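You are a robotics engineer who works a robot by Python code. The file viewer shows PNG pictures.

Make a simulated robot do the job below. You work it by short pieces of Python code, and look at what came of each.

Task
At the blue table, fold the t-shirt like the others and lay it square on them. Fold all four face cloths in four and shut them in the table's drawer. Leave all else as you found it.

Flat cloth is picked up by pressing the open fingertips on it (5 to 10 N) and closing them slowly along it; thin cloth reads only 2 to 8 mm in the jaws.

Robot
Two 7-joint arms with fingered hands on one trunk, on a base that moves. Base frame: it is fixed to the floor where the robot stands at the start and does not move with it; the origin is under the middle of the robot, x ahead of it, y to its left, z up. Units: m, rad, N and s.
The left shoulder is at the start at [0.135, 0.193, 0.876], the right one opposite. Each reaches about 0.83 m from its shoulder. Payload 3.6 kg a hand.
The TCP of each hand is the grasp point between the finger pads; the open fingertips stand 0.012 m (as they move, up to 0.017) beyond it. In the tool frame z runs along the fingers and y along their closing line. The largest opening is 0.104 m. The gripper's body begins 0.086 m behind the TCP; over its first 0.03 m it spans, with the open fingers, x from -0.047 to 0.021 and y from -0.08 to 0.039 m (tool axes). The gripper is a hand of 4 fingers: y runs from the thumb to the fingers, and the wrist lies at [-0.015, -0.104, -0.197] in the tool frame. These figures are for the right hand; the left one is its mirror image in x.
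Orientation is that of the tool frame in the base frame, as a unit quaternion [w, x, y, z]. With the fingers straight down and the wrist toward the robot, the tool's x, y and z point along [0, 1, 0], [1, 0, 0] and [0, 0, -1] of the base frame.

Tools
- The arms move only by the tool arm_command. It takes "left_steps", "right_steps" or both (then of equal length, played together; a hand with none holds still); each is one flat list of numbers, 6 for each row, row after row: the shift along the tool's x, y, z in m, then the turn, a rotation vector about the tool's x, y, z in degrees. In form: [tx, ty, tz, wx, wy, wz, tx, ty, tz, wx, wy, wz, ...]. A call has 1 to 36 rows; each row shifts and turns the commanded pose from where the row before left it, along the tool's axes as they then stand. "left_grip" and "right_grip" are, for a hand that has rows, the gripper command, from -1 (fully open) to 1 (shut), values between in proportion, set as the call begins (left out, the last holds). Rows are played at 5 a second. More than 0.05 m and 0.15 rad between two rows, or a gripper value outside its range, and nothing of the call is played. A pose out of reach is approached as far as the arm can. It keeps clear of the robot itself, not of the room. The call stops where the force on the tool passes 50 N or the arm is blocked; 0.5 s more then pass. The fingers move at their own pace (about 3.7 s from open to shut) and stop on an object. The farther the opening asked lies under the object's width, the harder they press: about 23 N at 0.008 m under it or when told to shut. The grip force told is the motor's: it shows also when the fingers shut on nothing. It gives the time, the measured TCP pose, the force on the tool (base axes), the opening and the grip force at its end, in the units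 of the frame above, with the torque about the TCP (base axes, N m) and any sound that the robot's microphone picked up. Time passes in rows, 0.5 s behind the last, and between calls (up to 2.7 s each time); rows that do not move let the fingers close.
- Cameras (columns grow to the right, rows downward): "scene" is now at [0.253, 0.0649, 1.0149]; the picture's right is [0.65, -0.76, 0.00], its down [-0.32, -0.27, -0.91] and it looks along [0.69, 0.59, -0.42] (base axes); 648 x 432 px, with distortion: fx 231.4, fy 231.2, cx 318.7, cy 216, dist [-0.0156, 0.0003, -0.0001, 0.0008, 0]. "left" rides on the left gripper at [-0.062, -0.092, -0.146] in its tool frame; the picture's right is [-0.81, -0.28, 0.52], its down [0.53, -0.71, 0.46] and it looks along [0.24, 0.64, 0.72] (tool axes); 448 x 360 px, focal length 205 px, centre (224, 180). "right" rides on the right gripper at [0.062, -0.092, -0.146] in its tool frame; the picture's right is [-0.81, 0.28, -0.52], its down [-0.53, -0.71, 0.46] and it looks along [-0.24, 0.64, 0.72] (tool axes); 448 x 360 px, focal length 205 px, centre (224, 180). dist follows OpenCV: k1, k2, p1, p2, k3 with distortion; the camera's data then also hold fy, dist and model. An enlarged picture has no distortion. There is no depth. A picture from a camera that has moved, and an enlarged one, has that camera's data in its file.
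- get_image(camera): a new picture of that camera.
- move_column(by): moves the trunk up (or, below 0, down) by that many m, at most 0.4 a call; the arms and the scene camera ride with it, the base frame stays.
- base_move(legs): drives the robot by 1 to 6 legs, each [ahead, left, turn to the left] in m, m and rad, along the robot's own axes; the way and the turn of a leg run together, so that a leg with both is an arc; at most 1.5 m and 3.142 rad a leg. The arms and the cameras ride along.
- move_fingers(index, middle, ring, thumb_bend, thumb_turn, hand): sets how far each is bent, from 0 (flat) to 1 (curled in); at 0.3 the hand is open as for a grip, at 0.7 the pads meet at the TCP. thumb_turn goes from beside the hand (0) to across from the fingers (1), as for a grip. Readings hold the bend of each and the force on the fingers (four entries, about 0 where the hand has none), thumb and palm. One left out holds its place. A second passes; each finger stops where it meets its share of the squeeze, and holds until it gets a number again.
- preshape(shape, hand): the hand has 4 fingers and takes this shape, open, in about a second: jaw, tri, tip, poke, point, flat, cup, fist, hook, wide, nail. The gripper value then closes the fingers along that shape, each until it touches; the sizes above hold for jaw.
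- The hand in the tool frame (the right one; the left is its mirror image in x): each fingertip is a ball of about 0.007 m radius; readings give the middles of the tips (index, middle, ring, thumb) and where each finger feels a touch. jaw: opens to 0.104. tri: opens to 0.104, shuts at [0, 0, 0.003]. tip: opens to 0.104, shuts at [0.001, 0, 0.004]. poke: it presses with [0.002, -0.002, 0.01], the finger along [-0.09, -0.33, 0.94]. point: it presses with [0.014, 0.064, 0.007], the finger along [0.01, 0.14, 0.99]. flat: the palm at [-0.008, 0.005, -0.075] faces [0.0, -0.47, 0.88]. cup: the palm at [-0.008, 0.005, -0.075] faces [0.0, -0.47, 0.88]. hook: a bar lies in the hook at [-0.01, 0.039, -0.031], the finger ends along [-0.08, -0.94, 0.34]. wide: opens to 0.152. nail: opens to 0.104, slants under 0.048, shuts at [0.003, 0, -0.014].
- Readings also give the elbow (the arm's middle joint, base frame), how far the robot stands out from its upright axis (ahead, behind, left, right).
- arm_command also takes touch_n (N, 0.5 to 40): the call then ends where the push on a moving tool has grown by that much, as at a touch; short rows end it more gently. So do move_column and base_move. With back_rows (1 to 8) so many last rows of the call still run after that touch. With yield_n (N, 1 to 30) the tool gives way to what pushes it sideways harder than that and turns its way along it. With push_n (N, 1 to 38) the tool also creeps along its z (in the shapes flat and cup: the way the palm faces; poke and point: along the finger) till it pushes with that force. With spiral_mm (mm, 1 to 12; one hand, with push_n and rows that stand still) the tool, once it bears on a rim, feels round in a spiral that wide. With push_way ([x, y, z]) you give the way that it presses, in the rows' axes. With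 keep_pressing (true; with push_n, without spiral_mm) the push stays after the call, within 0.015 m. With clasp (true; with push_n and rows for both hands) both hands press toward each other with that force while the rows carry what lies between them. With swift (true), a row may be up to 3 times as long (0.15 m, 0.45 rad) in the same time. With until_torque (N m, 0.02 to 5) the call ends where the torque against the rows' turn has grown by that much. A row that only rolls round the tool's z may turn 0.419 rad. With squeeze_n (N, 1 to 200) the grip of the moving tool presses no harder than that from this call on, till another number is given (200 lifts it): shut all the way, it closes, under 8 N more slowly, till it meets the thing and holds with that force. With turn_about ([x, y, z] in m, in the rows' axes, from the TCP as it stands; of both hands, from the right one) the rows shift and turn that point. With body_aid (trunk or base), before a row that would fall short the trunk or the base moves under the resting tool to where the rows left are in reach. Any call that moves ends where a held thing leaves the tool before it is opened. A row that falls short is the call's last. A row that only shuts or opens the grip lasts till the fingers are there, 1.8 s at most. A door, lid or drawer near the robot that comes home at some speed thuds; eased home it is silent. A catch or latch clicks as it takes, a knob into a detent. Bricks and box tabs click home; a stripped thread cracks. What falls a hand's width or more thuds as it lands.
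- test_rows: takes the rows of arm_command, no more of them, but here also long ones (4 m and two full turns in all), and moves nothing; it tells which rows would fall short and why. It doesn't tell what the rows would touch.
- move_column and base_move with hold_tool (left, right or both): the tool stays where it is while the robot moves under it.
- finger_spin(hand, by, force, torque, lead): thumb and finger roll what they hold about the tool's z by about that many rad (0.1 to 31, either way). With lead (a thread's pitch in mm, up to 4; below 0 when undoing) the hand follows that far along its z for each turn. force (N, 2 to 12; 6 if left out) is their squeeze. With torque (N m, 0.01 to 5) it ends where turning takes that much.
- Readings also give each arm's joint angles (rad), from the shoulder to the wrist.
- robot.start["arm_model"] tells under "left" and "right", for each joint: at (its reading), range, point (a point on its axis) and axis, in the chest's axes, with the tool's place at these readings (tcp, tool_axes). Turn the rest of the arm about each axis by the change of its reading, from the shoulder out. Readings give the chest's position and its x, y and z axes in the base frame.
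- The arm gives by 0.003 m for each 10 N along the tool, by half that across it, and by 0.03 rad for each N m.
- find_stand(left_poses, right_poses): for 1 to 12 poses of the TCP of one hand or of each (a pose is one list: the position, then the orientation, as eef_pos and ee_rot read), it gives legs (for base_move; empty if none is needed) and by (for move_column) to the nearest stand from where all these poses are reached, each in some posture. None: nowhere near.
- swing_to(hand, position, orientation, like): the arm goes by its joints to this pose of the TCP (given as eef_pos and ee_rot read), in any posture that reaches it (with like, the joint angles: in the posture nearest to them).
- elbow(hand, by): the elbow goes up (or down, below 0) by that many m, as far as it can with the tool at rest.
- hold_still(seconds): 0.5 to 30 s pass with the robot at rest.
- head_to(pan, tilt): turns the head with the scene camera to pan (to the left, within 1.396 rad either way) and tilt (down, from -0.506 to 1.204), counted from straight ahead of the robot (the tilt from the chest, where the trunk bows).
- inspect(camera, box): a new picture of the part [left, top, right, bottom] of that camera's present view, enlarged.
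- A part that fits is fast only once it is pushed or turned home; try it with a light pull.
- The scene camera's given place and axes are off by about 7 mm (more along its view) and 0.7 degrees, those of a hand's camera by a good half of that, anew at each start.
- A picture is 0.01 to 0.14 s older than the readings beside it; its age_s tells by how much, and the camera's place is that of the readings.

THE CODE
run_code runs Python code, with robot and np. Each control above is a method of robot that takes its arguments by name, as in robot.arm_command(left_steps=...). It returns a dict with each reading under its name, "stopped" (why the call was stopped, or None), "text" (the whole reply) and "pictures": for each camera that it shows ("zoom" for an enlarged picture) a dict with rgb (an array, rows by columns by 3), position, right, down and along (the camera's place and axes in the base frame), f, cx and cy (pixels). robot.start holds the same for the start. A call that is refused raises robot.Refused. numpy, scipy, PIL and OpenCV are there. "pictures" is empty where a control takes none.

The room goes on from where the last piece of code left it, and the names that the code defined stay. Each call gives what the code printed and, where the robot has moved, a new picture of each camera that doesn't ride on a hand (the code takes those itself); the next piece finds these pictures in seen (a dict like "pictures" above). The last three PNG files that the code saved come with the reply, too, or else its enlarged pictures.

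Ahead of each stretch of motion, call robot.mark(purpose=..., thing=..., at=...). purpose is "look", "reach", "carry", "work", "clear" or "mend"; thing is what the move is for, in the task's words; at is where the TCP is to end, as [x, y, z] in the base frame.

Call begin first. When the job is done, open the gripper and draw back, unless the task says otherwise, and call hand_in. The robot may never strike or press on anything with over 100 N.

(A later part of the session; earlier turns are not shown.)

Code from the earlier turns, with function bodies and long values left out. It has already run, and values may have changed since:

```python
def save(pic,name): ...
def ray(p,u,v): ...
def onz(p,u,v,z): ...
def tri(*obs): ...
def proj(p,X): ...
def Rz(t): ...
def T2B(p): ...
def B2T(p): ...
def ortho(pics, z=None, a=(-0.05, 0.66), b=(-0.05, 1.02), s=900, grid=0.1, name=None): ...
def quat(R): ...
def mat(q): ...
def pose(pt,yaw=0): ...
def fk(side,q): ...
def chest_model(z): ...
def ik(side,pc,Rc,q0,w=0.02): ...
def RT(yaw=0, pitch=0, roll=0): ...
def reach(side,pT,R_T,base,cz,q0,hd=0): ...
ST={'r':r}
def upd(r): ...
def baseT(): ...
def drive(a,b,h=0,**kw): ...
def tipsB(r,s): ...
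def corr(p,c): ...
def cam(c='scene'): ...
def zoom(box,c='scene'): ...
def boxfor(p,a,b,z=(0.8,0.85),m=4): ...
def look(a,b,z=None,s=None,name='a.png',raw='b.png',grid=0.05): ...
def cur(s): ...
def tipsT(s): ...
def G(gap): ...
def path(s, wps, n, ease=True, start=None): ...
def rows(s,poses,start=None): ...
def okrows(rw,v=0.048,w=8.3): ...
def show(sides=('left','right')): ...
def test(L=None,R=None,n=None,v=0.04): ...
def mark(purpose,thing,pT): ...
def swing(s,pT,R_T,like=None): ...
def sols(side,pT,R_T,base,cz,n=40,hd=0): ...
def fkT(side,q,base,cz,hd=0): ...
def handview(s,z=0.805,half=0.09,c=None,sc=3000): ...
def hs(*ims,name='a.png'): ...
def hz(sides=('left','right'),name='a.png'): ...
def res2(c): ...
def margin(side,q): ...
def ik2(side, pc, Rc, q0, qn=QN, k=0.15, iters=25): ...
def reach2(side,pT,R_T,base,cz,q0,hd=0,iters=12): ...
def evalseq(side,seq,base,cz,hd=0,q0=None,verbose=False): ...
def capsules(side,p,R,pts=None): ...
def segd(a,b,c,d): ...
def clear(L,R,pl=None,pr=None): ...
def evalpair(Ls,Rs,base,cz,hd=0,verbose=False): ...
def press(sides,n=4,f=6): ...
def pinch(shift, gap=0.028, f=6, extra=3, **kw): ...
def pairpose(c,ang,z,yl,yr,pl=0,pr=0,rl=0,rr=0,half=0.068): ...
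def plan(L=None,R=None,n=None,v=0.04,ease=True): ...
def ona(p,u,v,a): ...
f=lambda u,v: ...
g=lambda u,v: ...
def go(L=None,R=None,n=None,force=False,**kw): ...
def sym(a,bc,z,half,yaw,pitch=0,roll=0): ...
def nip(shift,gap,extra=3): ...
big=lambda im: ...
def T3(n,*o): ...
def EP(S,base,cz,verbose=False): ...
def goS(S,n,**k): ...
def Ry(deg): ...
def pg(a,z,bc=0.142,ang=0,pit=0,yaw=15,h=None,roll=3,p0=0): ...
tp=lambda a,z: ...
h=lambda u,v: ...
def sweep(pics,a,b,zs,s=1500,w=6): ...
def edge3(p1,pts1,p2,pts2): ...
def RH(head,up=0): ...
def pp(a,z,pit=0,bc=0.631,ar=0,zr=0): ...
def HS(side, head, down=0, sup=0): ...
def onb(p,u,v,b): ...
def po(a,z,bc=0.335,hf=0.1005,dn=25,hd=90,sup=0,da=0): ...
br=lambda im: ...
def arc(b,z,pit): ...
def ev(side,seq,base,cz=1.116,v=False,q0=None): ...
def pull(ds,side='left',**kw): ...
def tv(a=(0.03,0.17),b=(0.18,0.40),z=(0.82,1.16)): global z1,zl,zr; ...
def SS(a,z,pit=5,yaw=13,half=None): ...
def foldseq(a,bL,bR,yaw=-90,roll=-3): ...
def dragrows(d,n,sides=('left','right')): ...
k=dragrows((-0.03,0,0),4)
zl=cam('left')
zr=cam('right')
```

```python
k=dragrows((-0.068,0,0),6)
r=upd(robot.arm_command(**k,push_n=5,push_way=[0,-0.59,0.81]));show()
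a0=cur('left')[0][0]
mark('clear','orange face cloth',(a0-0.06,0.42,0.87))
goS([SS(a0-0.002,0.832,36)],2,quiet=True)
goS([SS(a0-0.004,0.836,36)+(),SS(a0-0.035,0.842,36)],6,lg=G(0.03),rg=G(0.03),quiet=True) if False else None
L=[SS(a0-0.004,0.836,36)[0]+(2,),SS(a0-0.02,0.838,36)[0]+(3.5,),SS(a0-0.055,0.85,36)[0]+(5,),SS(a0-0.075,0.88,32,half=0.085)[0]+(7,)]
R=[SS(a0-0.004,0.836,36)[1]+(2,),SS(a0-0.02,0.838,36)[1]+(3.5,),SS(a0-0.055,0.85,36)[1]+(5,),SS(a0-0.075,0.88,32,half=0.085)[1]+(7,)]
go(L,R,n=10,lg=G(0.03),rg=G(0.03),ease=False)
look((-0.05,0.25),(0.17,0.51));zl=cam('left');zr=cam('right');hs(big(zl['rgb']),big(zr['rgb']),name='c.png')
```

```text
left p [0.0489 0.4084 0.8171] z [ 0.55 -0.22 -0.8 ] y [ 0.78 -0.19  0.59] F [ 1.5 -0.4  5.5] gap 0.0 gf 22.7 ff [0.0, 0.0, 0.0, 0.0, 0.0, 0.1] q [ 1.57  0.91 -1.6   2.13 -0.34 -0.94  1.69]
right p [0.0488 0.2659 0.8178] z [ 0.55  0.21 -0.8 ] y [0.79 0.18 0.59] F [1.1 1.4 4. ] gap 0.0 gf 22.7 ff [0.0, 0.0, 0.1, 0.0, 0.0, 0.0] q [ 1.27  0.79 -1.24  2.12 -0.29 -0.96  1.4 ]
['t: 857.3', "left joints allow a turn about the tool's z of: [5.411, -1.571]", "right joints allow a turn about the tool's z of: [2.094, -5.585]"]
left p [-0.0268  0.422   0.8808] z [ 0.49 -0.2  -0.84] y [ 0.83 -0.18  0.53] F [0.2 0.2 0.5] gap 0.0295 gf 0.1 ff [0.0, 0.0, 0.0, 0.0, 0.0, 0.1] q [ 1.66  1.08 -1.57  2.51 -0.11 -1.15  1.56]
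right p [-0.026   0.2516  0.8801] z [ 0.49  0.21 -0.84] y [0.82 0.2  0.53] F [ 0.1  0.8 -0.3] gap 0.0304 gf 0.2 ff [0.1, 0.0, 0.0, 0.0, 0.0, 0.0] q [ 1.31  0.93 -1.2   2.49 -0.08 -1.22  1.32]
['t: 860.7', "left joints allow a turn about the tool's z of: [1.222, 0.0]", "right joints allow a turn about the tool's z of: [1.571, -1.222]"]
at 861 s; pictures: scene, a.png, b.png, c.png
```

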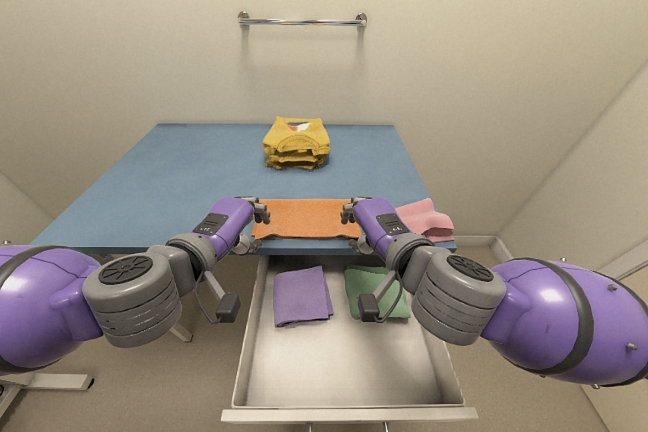

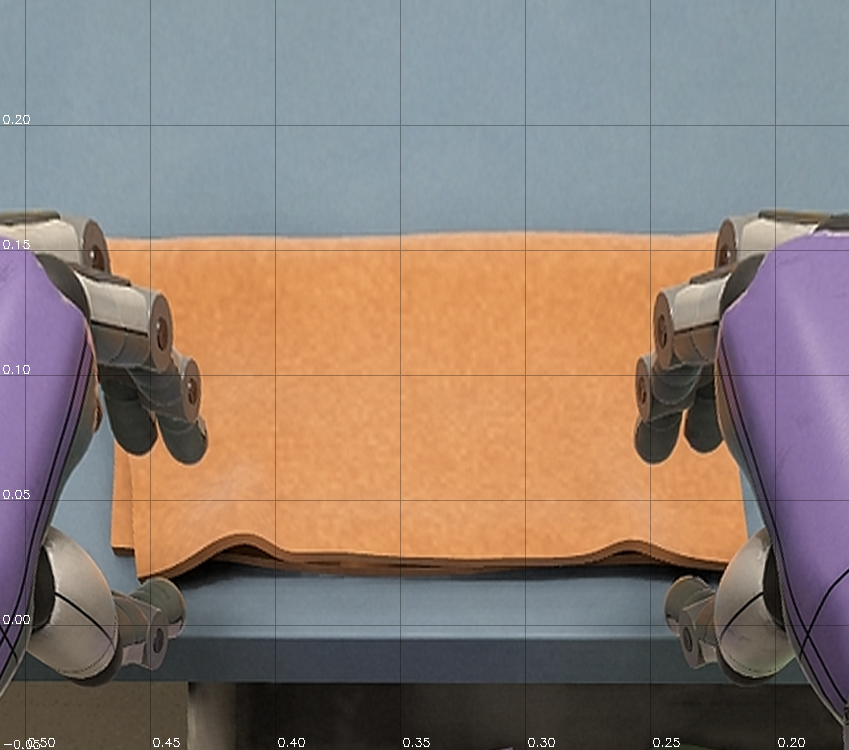

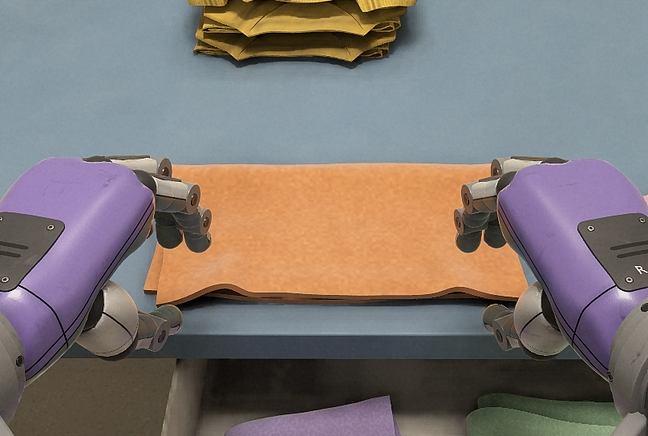

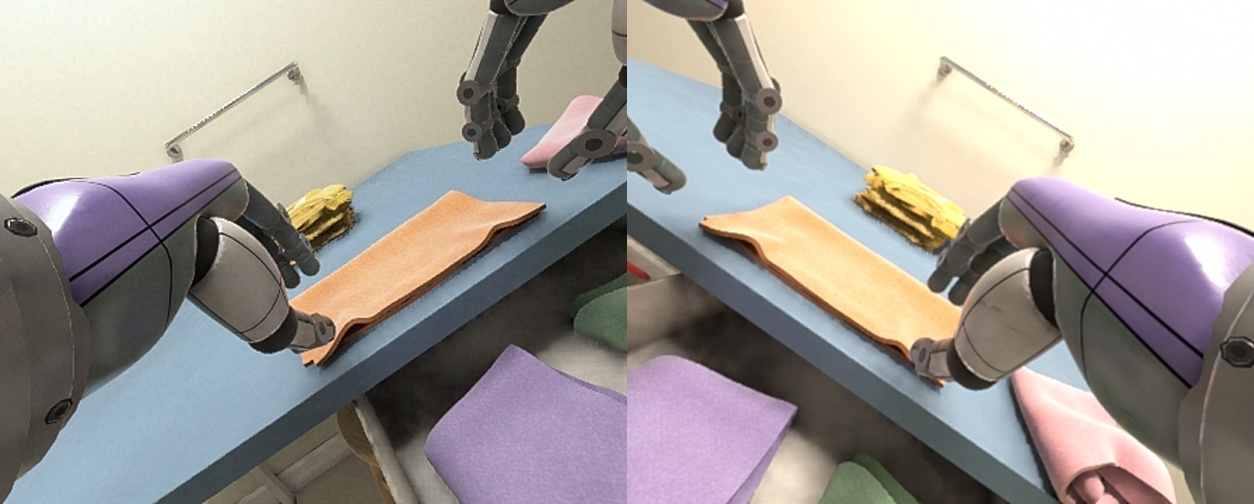

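```python
for ba in (-0.50,-0.53):
  for bb in (0.32,0.26,0.2):
    print(ba,bb,[ev('left',foldseq(0.086,0.466,0.213,yw,ro),(ba,bb)) for yw,ro in ((-90,-3),(-90,3))],
      [ev('left',[((0.086,0.325,0.82),RT(yw,38,ro))],(ba,bb)) for yw,ro in ((-90,-3),(-84,-3))],
      [ev('left',[((0.07,0.125,0.82),RT(yw,38,ro))],(ba,bb)) for yw,ro in ((-76,-3),)])
for ba in (-0.53,-0.57,-0.62):
  for bb in (0.26,0.2):
    print('drawer',ba,bb,[ev('left',[((-0.2,0.15,0.83),RT(-90,5,-3)),((-0.2,0.22,0.728),RT(-90,pt,-3))],(ba,bb)) for pt in (10,30)],
      [ev('left',[((-0.2,0.37,0.83),RT(-90,0,-3)),((-0.2,0.30,0.74),RT(-90,pt,-3))],(ba,bb)) for pt in (-30,-45)],
      [ev('left',[((-0.2,0.3,0.83),RT(-90,0,-3)),((-0.2,0.39,0.728),RT(-90,pt,-3))],(ba,bb)) for pt in (5,)])
```

```text
-0.5 0.32 [-1.02, -0.07] [0.5, 0.49] [0.56]
-0.5 0.26 [0.15, 0.28] [0.44, 0.49] [0.55]
-0.5 0.2 [0.28, 0.31] [0.4, 0.4] [0.52]
-0.53 0.32 [-0.48, -1.05] [0.25, 0.46] [0.47]
-0.53 0.26 [-0.39, -0.14] [0.16, 0.45] [0.53]
-0.53 0.2 [0.08, 0.33] [-0.02, 0.31] [0.51]
drawer -0.53 0.26 [0.37, 0.36] [0.15, 0.15] [0.17]
drawer -0.53 0.2 [0.26, 0.26] [0.2, 0.2] [0.15]
drawer -0.57 0.26 [0.5, 0.5] [0.3, 0.3] [0.31]
drawer -0.57 0.2 [0.4, 0.4] [0.34, 0.34] [0.3]
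drawer -0.62 0.26 [0.69, 0.69] [0.5, 0.46] [0.51]
drawer -0.62 0.2 [0.59, 0.59] [0.53, 0.48] [0.5]
at 861 s; pictures: none, as the robot has not moved
```

```python
p=cam();print(B2T(onz(p,493,246,0.0)).round(2),B2T(onz(p,533,316,0.0)).round(2))
base=tuple(baseT()[:2]);qL=ST['r']['left_joint angles'];qR=ST['r']['right_joint angles']
Lw=[((0.02,0.47,0.91),RT(-40,20,-3)),((0.086,0.549,0.875),RT(-90,6,-3))]
Rw=[((0.0,0.18,0.95),RT(30,25,3)),((0.0,0.0,0.98),RT(65,15,3))]
print(ev('left',Lw,base,v=True,q0=qL),ev('right',Rw,base,v=True,q0=qR));test(Lw,Rw)
```

```text
[ 0.59 -0.86  0.  ] [ 0.14 -0.83  0.  ]
   left [0.02 0.47 0.91] m 0.37 [ 1.99  1.25 -1.61  2.14  1.2  -0.49  0.37] el [-0.29  0.8   1.09] wr [-0.09  0.6   1.06]
   left [0.09 0.55 0.88] m 0.55 [ 1.9   0.76 -1.34  1.01  2.14 -1.46 -1.37] el [-0.18  0.71  1.06] wr [0.11 0.67 1.06]
   right [0.   0.18 0.95] m 0.15 [ 1.87  1.31 -1.4   2.36  0.78 -0.67  0.88] el [-0.31 -0.17  1.09] wr [-0.14  0.07  1.08]
   right [0.   0.   0.98] m 0.53 [ 1.99  1.37 -1.32  1.56  2.33 -1.23 -1.02] el [-0.33 -0.17  1.1 ] wr [-0.04 -0.15  1.14]
0.37 0.15
every row is in reach
left fingertips at the last pose, as now bent (base frame): [[0.623, 0.709, 0.874], [0.639, 0.716, 0.873], [0.654, 0.722, 0.876], [0.611, 0.753, 0.87]]
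right fingertips at the last pose, as now bent (base frame): [[0.752, 0.216, 0.983], [0.769, 0.216, 0.982], [0.785, 0.215, 0.984], [0.757, 0.172, 0.972]]
at 861 s; pictures: scene
```

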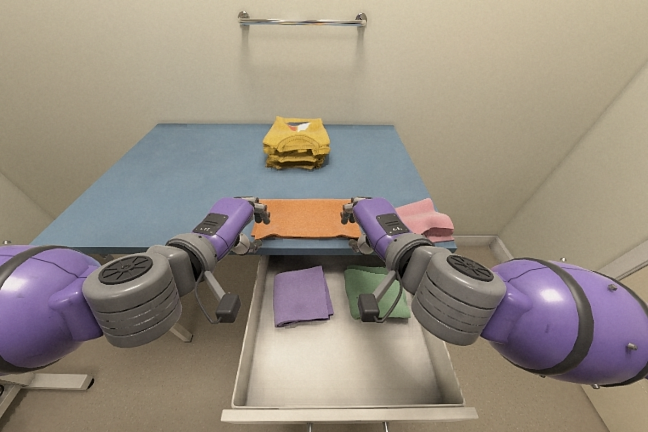

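```python
mark('reach','orange face cloth',(0.086,0.439,0.875))
go(Lw,Rw,n=14,quiet=True)
drive(-0.505,0.21);show()
look((-0.05,0.22),(0.17,0.51));hs(handview('left',z=0.807,half=0.075,c=(0.086,0.44,0)),big(cam('right')['rgb']),name='c.png');print(tipsT('left'))
```

```text
base [-0.5072  0.2137  0.0024]
left p [0.0823 0.4372 0.8752] z [-0.05 -0.1  -0.99] y [-0.   -0.99  0.1 ] F [ 0.1  0.2 -0.1] gap 0.0295 gf 0.0 ff [0.1, 0.0, 0.1, 0.0, 0.1, 0.0] q [ 2.07  0.75 -1.59  0.97  2.32 -1.4  -1.44]
right p [-0.0052 -0.111   0.9806] z [ 0.06  0.25 -0.97] y [0.41 0.87 0.26] F [-0.1  0.8 -0.5] gap 0.0302 gf 0.0 ff [0.0, 0.1, 0.0, 0.0, 0.0, 0.0] q [ 1.83  1.35 -1.06  1.54  2.26 -1.28 -0.98]
['t: 866.4']
[[0.0768 0.4152 0.874 ]
 [0.094  0.4148 0.8726]
 [0.1102 0.4146 0.8754]
 [0.0819 0.4602 0.8696]]
at 866 s; pictures: scene, a.png, b.png, c.png
```

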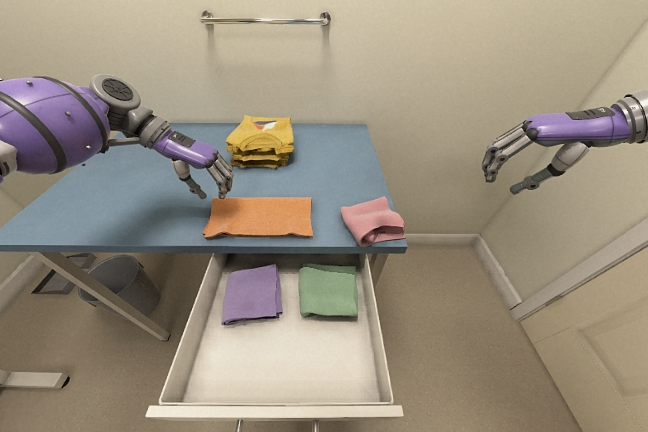

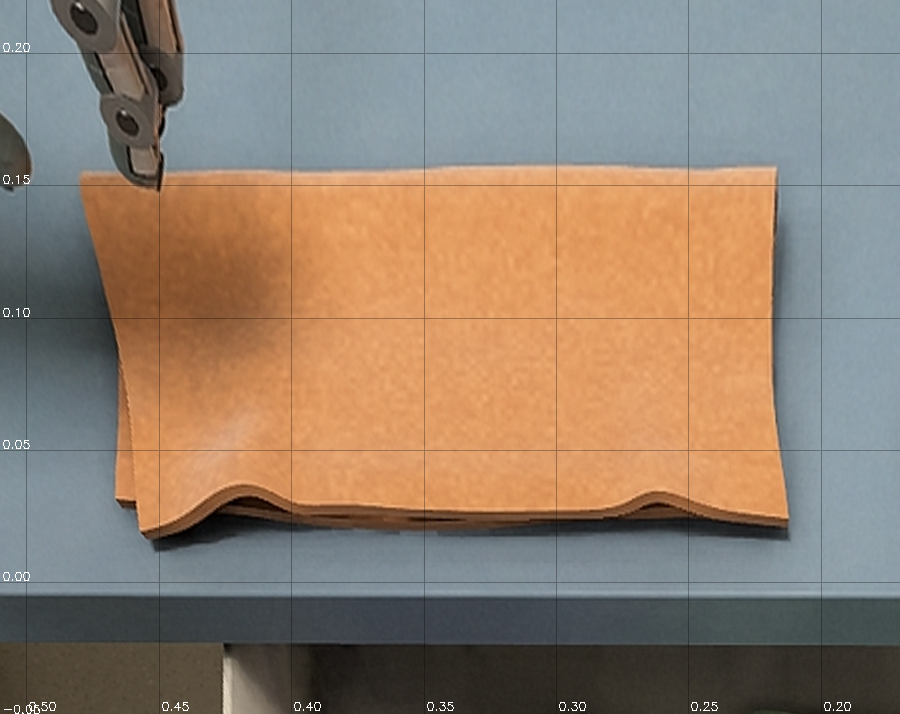

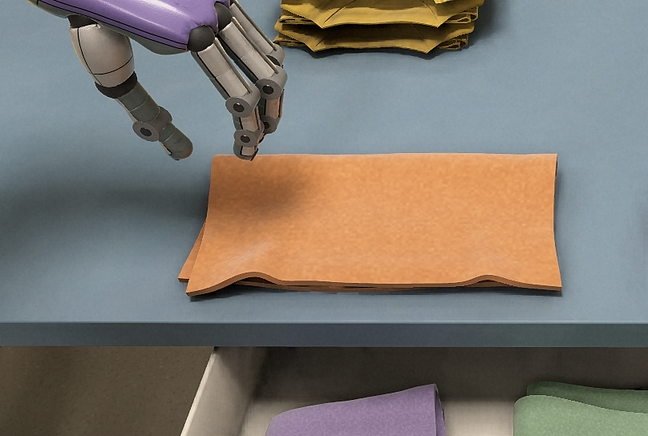

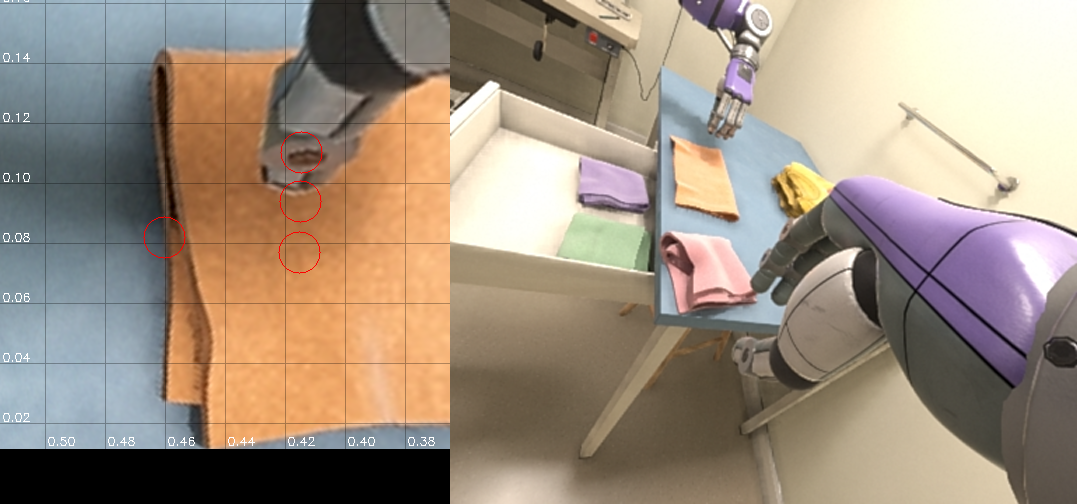

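```python
mark('reach','orange face cloth',(0.084,0.435,0.816))
go(L=[((0.084,0.435,0.822),RT(-90,6,-3))],n=4,quiet=True)
press(['left'],5,8)
b0=cur('left')[0][1]
pinch({'left':+1},0.03,8)
mark('work','orange face cloth',(0.084,0.272,0.857))
go(L=[((0.084,b0-0.023,0.85),RT(-90,2,-3))],n=4)
look((-0.05,0.22),(0.17,0.51));hs(big(zoom([150,130,330,275],'left')['rgb']),big(zoom([120,60,230,170],'right')['rgb']),name='c.png');print(tipsT('left'))
```

```text
left p [0.0841 0.4348 0.818 ] z [-0.05 -0.1  -0.99] y [-0.   -0.99  0.1 ] F [-0.   1.4  7.8] gap 0.0301 gf 0.1 ff [0.0, 0.0, 0.1, 0.0, 0.1, 0.0] q [ 1.95  0.7  -1.56  0.89  2.29 -1.35 -1.52]
['t: 868.7', "left joints allow a turn about the tool's z of: [0.349, -1.047]"]
left p [0.0838 0.4192 0.8179] z [-0.05 -0.11 -0.99] y [-0.   -0.99  0.11] F [-0.7  0.9  6.6] gap 0.0 gf 22.8 ff [0.0, 0.0, 0.1, 0.0, 0.0, 0.0] q [ 1.94  0.7  -1.55  0.93  2.28 -1.32 -1.49]
['t: 871.0', "left joints allow a turn about the tool's z of: [0.349, -1.047]"]
left p [0.0839 0.412  0.8472] z [-0.05 -0.04 -1.  ] y [ 0.   -1.    0.04] F [ 0.4  0.2 -0.1] gap 0.0 gf 23.0 ff [0.0, 0.0, 0.0, 0.0, 0.0, 0.0] q [ 2.02  0.7  -1.57  1.02  2.22 -1.33 -1.36]
['t: 872.3', "left joints allow a turn about the tool's z of: [0.524, -4.014]"]
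[[0.0766 0.4102 0.8445]
 [0.0931 0.4095 0.8427]
 [0.1117 0.4124 0.846 ]
 [0.0841 0.4224 0.8438]]
at 872 s; pictures: scene, a.png, b.png, c.png
```

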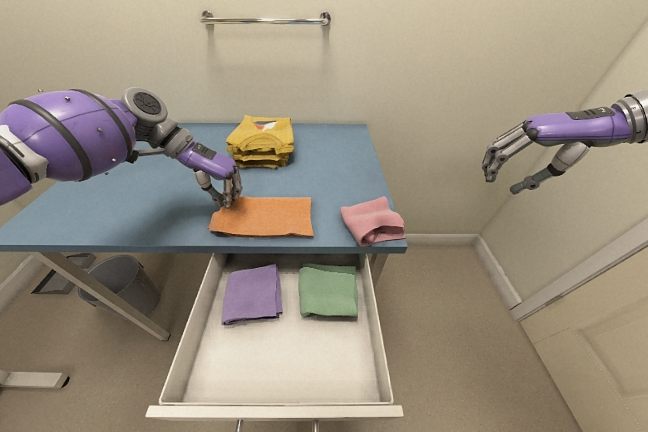

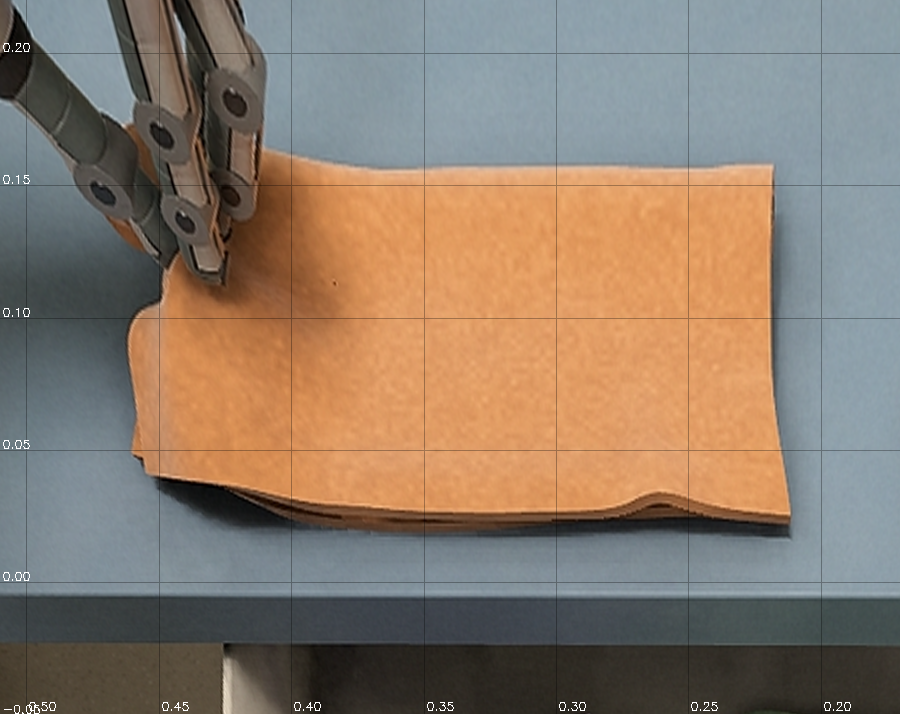

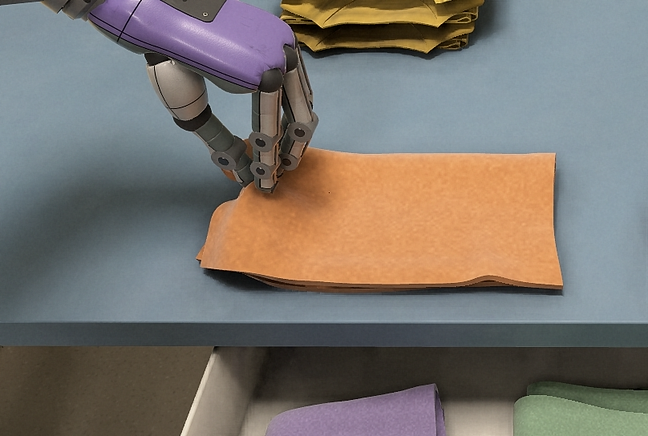

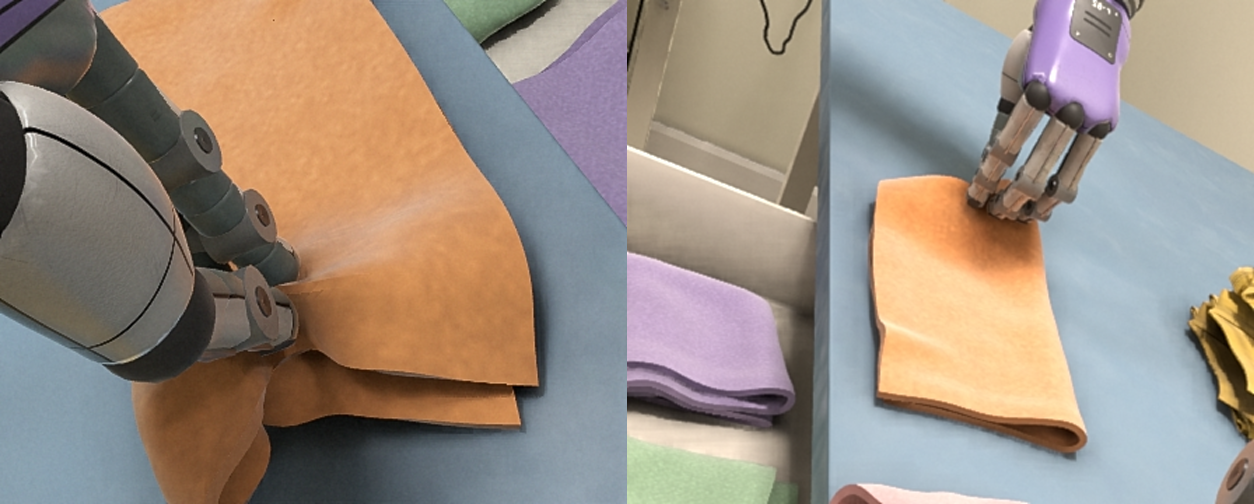

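```python
go(L=[((0.084,b0-0.05,0.88),RT(-90,-5,-3)),((0.084,b0-0.07,0.889),RT(-90,-11,-3))],n=4)
look((-0.05,0.22),(0.17,0.51));hs(big(zoom([130,130,350,330],'left')['rgb']),big(zoom([120,60,230,170],'right')['rgb']),name='c.png')
```

```text
left p [0.0842 0.3648 0.8889] z [-0.06  0.19 -0.98] y [-0.   -0.98 -0.19] F [0.3 0.5 0.1] gap 0.0 gf 23.1 ff [0.1, 0.1, 0.0, 0.1, 0.1, 0.1] q [ 2.2   0.59 -1.69  1.14  2.07 -1.33 -1.06]
['t: 873.5', "left joints allow a turn about the tool's z of: [0.698, -3.665]"]
at 874 s; pictures: scene, a.png, b.png, c.png
```

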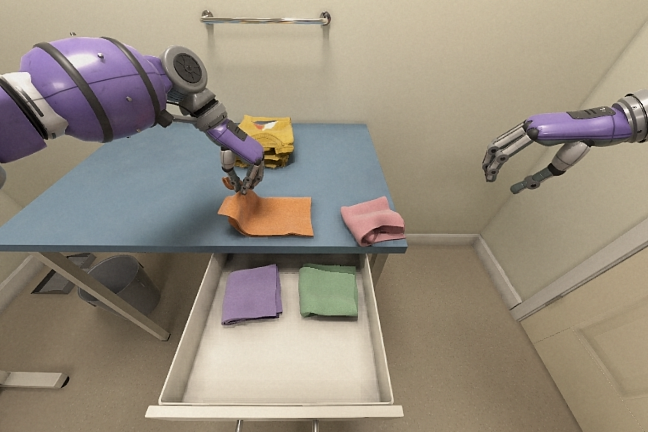

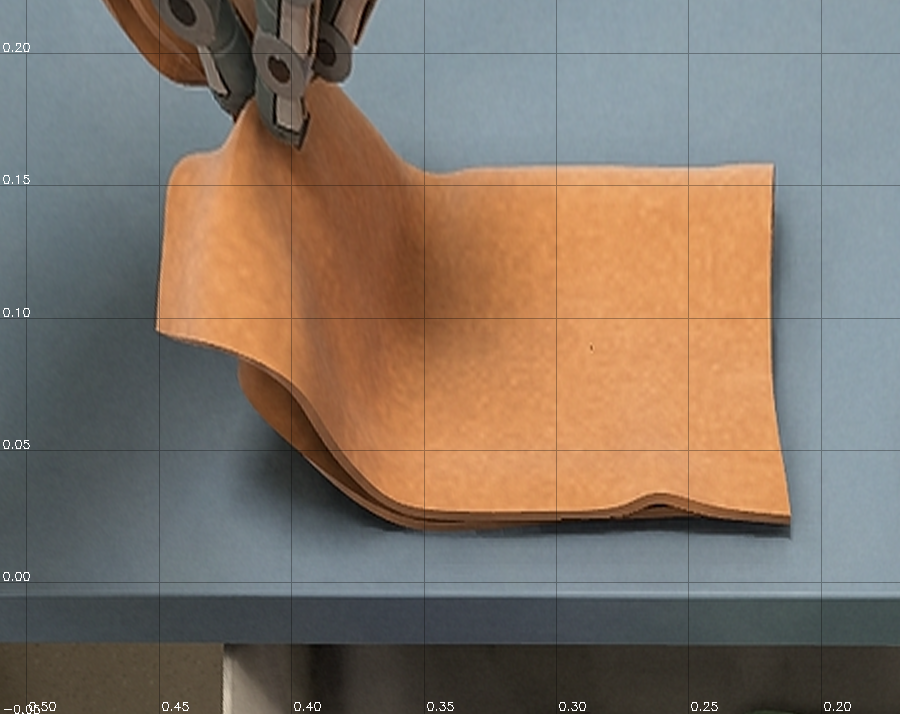

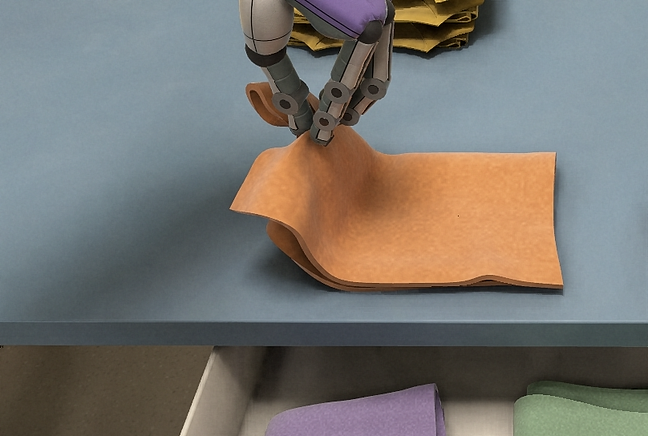

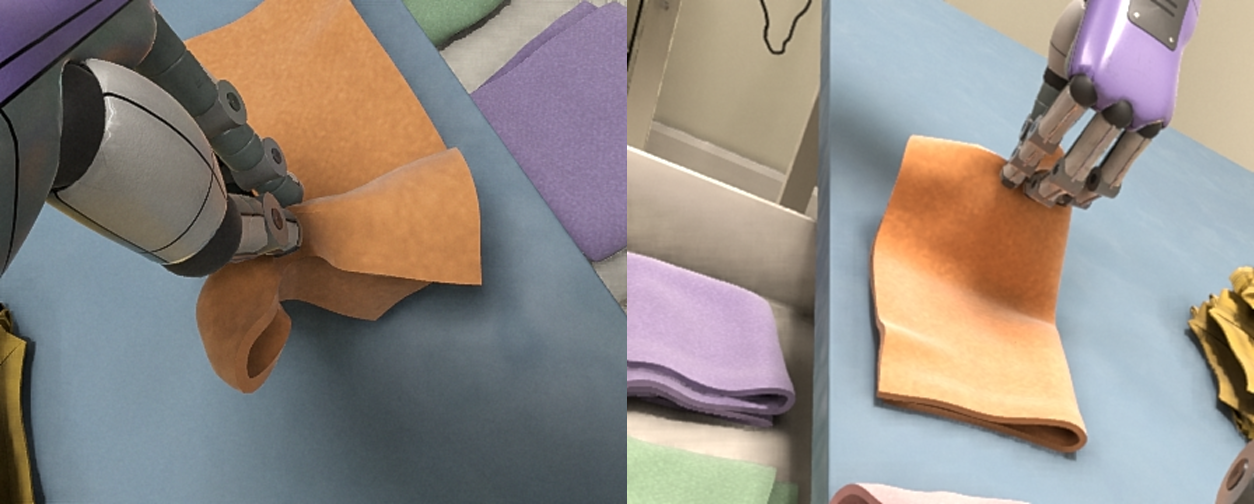

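```python
mark('mend','orange face cloth',(0.084,b0-0.004,0.83))
go(L=[((0.084,b0-0.045,0.878),RT(-90,-4,-3)),((0.084,b0-0.018,0.85),RT(-90,4,-3)),((0.084,b0-0.006,0.832),RT(-90,10,-3))],n=6,quiet=True)
look((-0.05,0.22),(0.17,0.51));hs(big(zoom([130,130,350,330],'left')['rgb']),big(zoom([120,60,230,170],'right')['rgb']),name='c.png')
```

```text
at 876 s; pictures: scene, a.png, b.png, c.png
```

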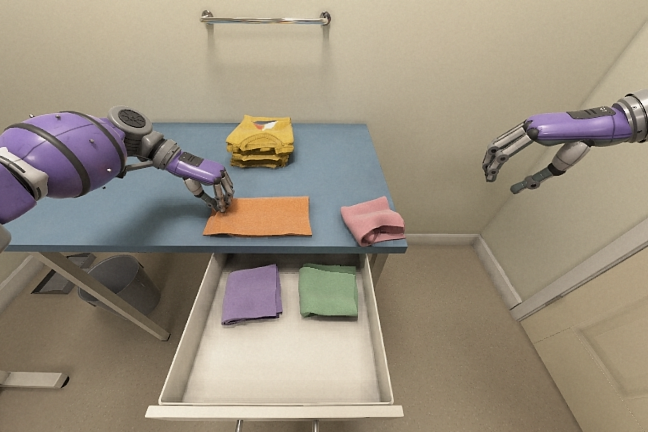

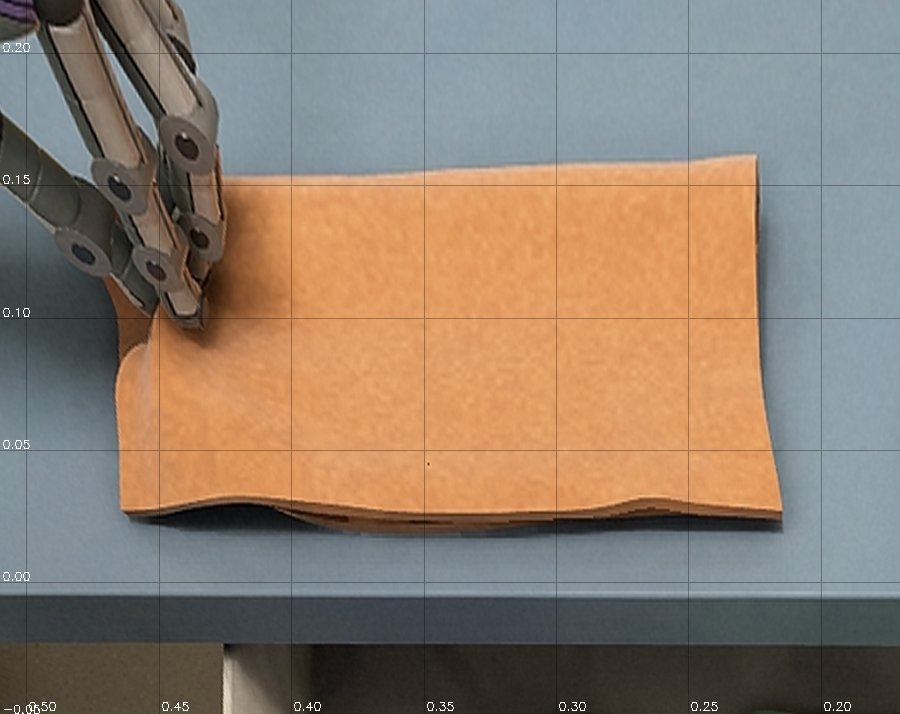

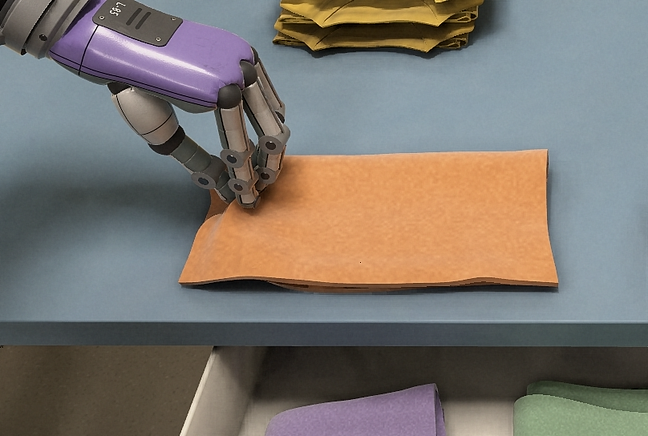

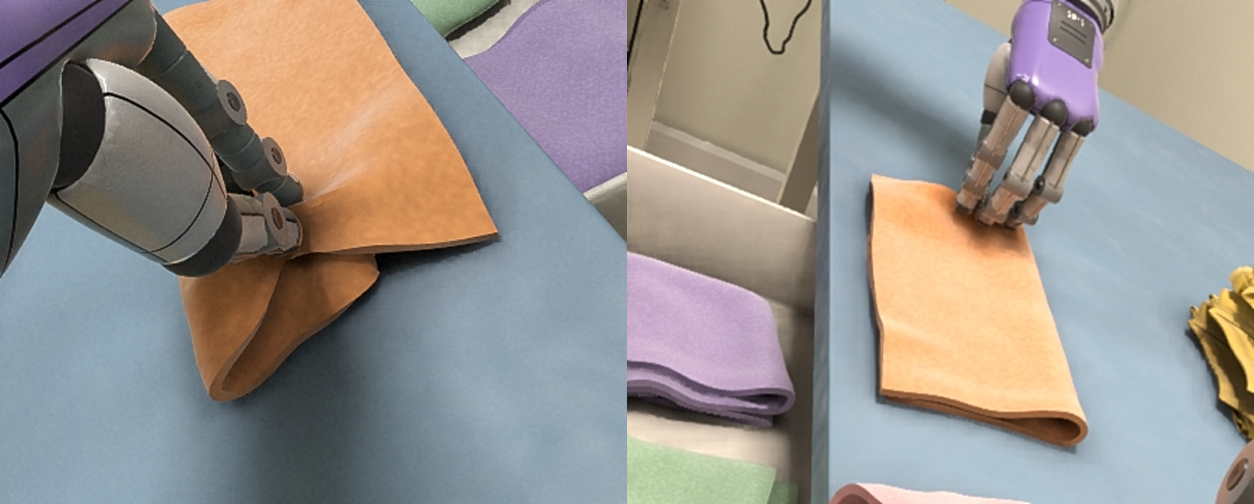

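```python
go(L=[((0.086,0.440,0.836),RT(-90,8,-3)),((0.092,0.436,0.842),RT(-90,6,-3))],n=7,lg=G(0.046))
look((-0.05,0.22),(0.17,0.51));hs(handview('left',z=0.805,half=0.075,c=(0.086,0.44,0)),big(zoom([130,130,350,330],'left')['rgb']),name='c.png');print(tipsT('left'))
```

```text
left p [0.0922 0.436  0.8423] z [-0.05 -0.1  -0.99] y [ 0.   -0.99  0.1 ] F [-0.1  0.6  0. ] gap 0.0459 gf 0.1 ff [0.0, 0.0, 0.1, 0.1, 0.0, 0.1] q [ 1.98  0.68 -1.53  0.85  2.28 -1.4  -1.5 ]
['t: 877.6', "left joints allow a turn about the tool's z of: [0.349, -4.014]"]
[[0.0859 0.4048 0.8407]
 [0.1031 0.4048 0.8408]
 [0.1205 0.4053 0.8443]
 [0.0922 0.4663 0.836 ]]
at 878 s; pictures: scene, a.png, b.png, c.png
```

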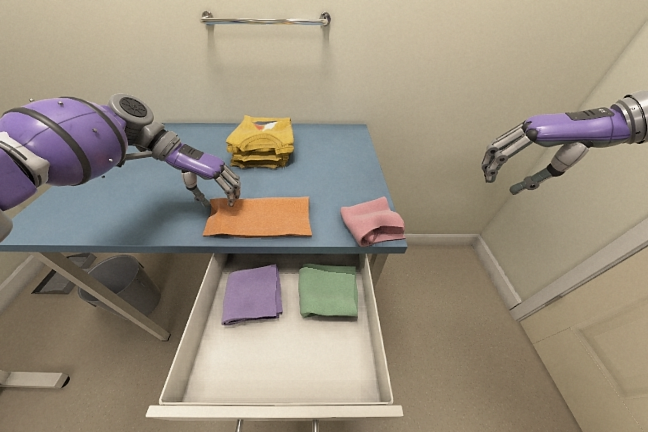

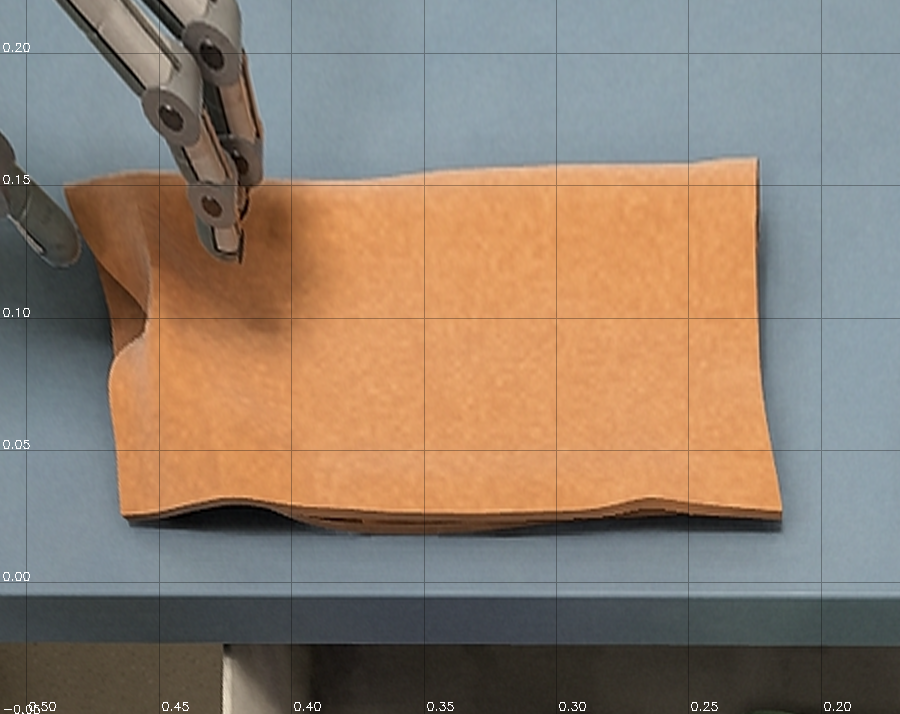

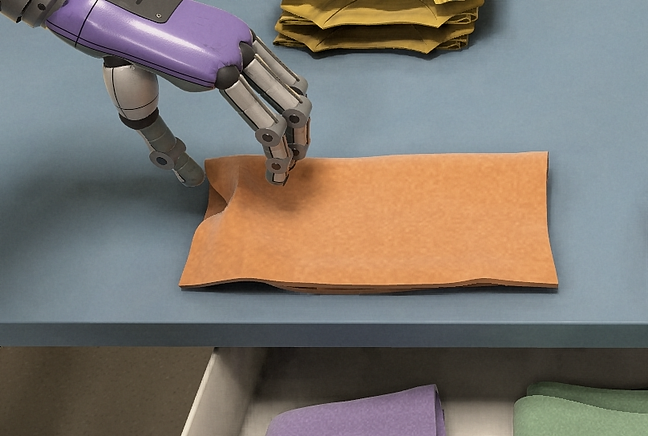

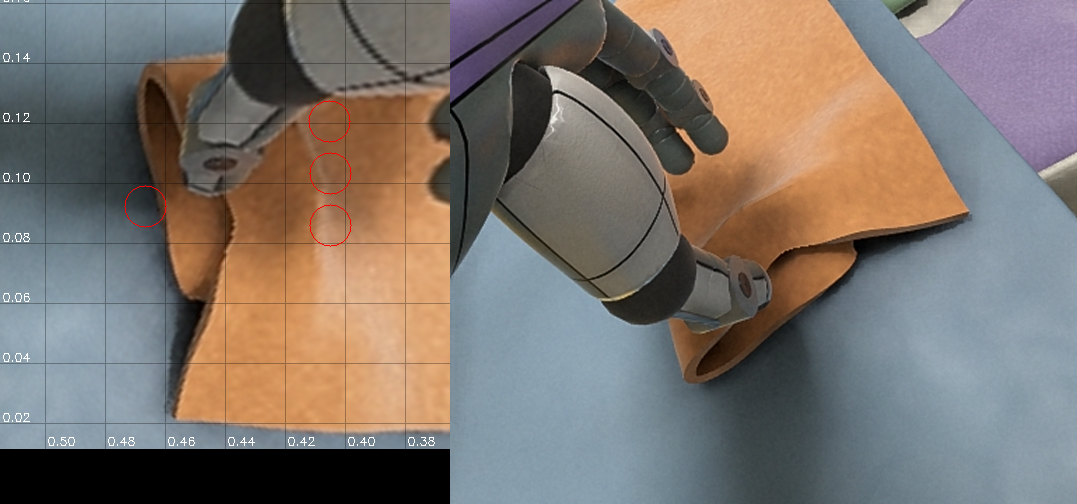

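```python
mark('reach','orange face cloth',(0.09,0.429,0.816))
go(L=[((0.09,0.429,0.822),RT(-90,6,-3))],n=3,quiet=True)
press(['left'],5,8)
pinch({'left':+1},0.046,8)
mark('work','orange face cloth',(0.087,0.285,0.857))
go(L=[((0.09,0.403,0.85),RT(-90,2,-3)),((0.089,0.385,0.872),RT(-90,-4,-3))],n=5)
look((-0.05,0.22),(0.17,0.51));hs(big(zoom([130,130,350,330],'left')['rgb']),big(zoom([120,60,230,170],'right')['rgb']),name='c.png')
```

```text
left p [0.0897 0.4278 0.8169] z [-0.05 -0.1  -0.99] y [ 0.   -0.99  0.1 ] F [-0.7  1.3  8.9] gap 0.0456 gf 0.1 ff [0.1, 0.0, 0.1, 0.0, 0.0, 0.0] q [ 1.93  0.67 -1.52  0.85  2.26 -1.36 -1.52]
['t: 880.0', "left joints allow a turn about the tool's z of: [0.349, -1.047]"]
left p [0.0893 0.4042 0.8168] z [-0.05 -0.11 -0.99] y [ 0.   -0.99  0.11] F [0.7 1.2 7.1] gap 0.0 gf 23.0 ff [0.1, 0.0, 0.1, 0.0, 0.0, 0.0] q [ 1.92  0.65 -1.51  0.9   2.25 -1.33 -1.47]
['t: 883.1', "left joints allow a turn about the tool's z of: [0.349, -1.047]"]
left p [0.0889 0.3857 0.8678] z [-0.05  0.07 -1.  ] y [-0.   -1.   -0.07] F [ 0.2  0.1 -0.1] gap 0.0 gf 23.2 ff [0.0, 0.0, 0.0, 0.0, 0.0, 0.0] q [ 2.07  0.64 -1.56  1.07  2.09 -1.34 -1.21]
['t: 884.6', "left joints allow a turn about the tool's z of: [0.524, -3.84]"]
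at 885 s; pictures: scene, a.png, b.png, c.png
```

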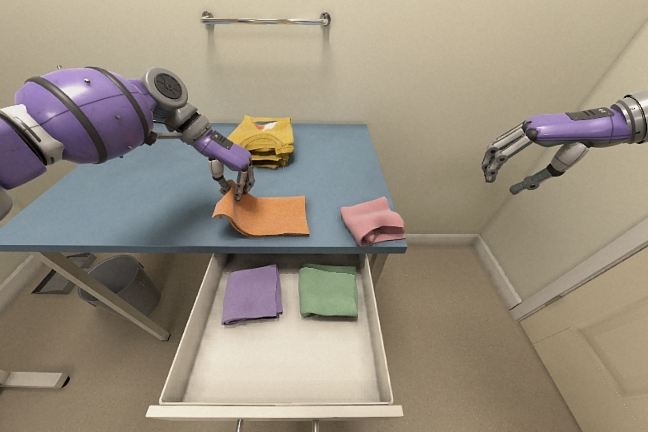

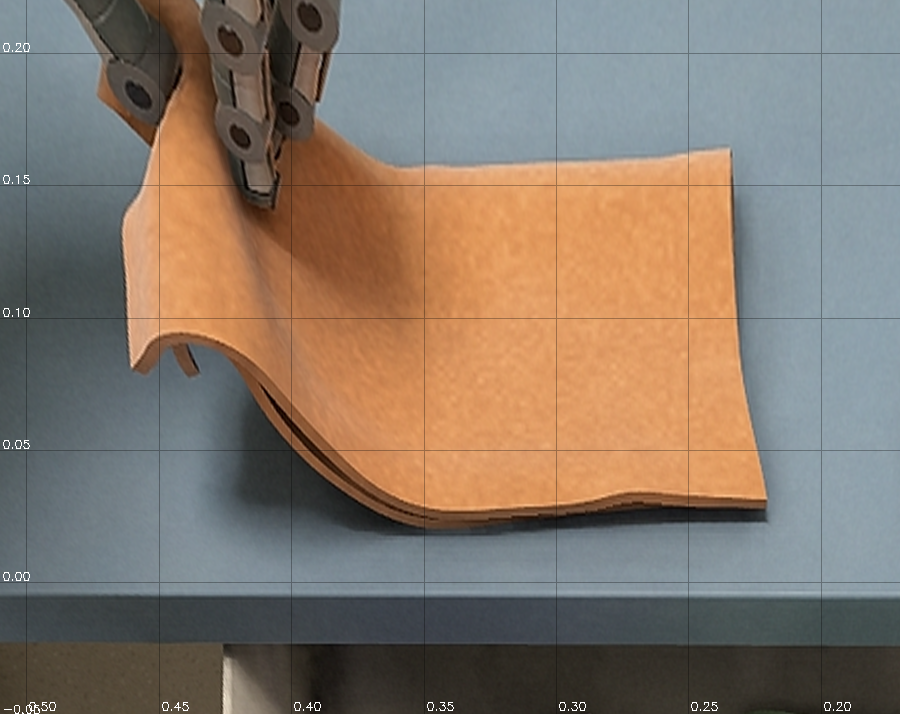

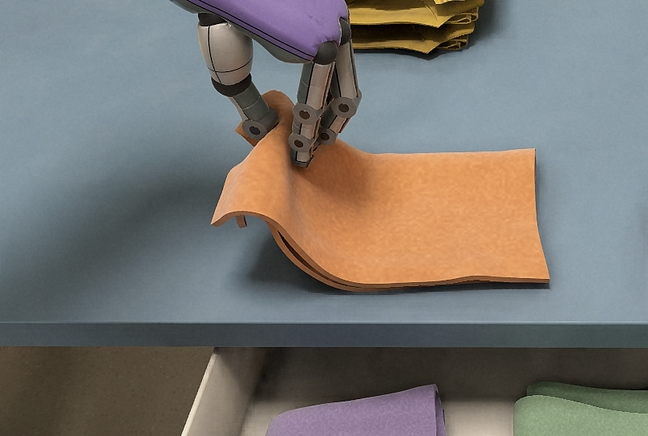

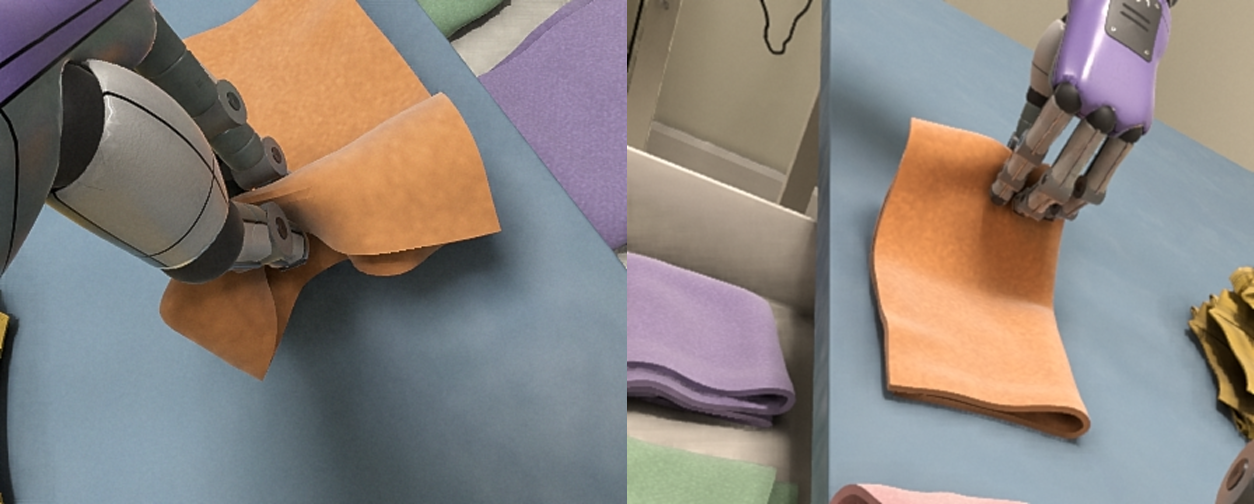

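```python
go(L=[((0.089,0.35,0.888),RT(-90,-17,-3)),((0.09,0.313,0.881),RT(-90,-33,-1)),((0.091,0.285,0.857),RT(-90,-52,0))],n=10)
look((-0.05,0.22),(0.14,0.48));hs(big(zoom([130,130,350,330],'left')['rgb']),big(zoom([120,60,230,170],'right')['rgb']),name='c.png')
```

```text
left p [0.0903 0.2846 0.8565] z [ 0.    0.79 -0.61] y [-0.   -0.61 -0.79] F [ 0.3  0.3 -0.1] gap 0.0 gf 22.7 ff [0.0, 0.1, 0.0, 0.1, 0.0, 0.0] q [ 2.21 -0.02 -1.96  0.82  1.71 -1.53 -0.76]
['t: 887.2', "left joints allow a turn about the tool's z of: [0.175, -2.618]"]
at 887 s; pictures: scene, a.png, b.png, c.png
```

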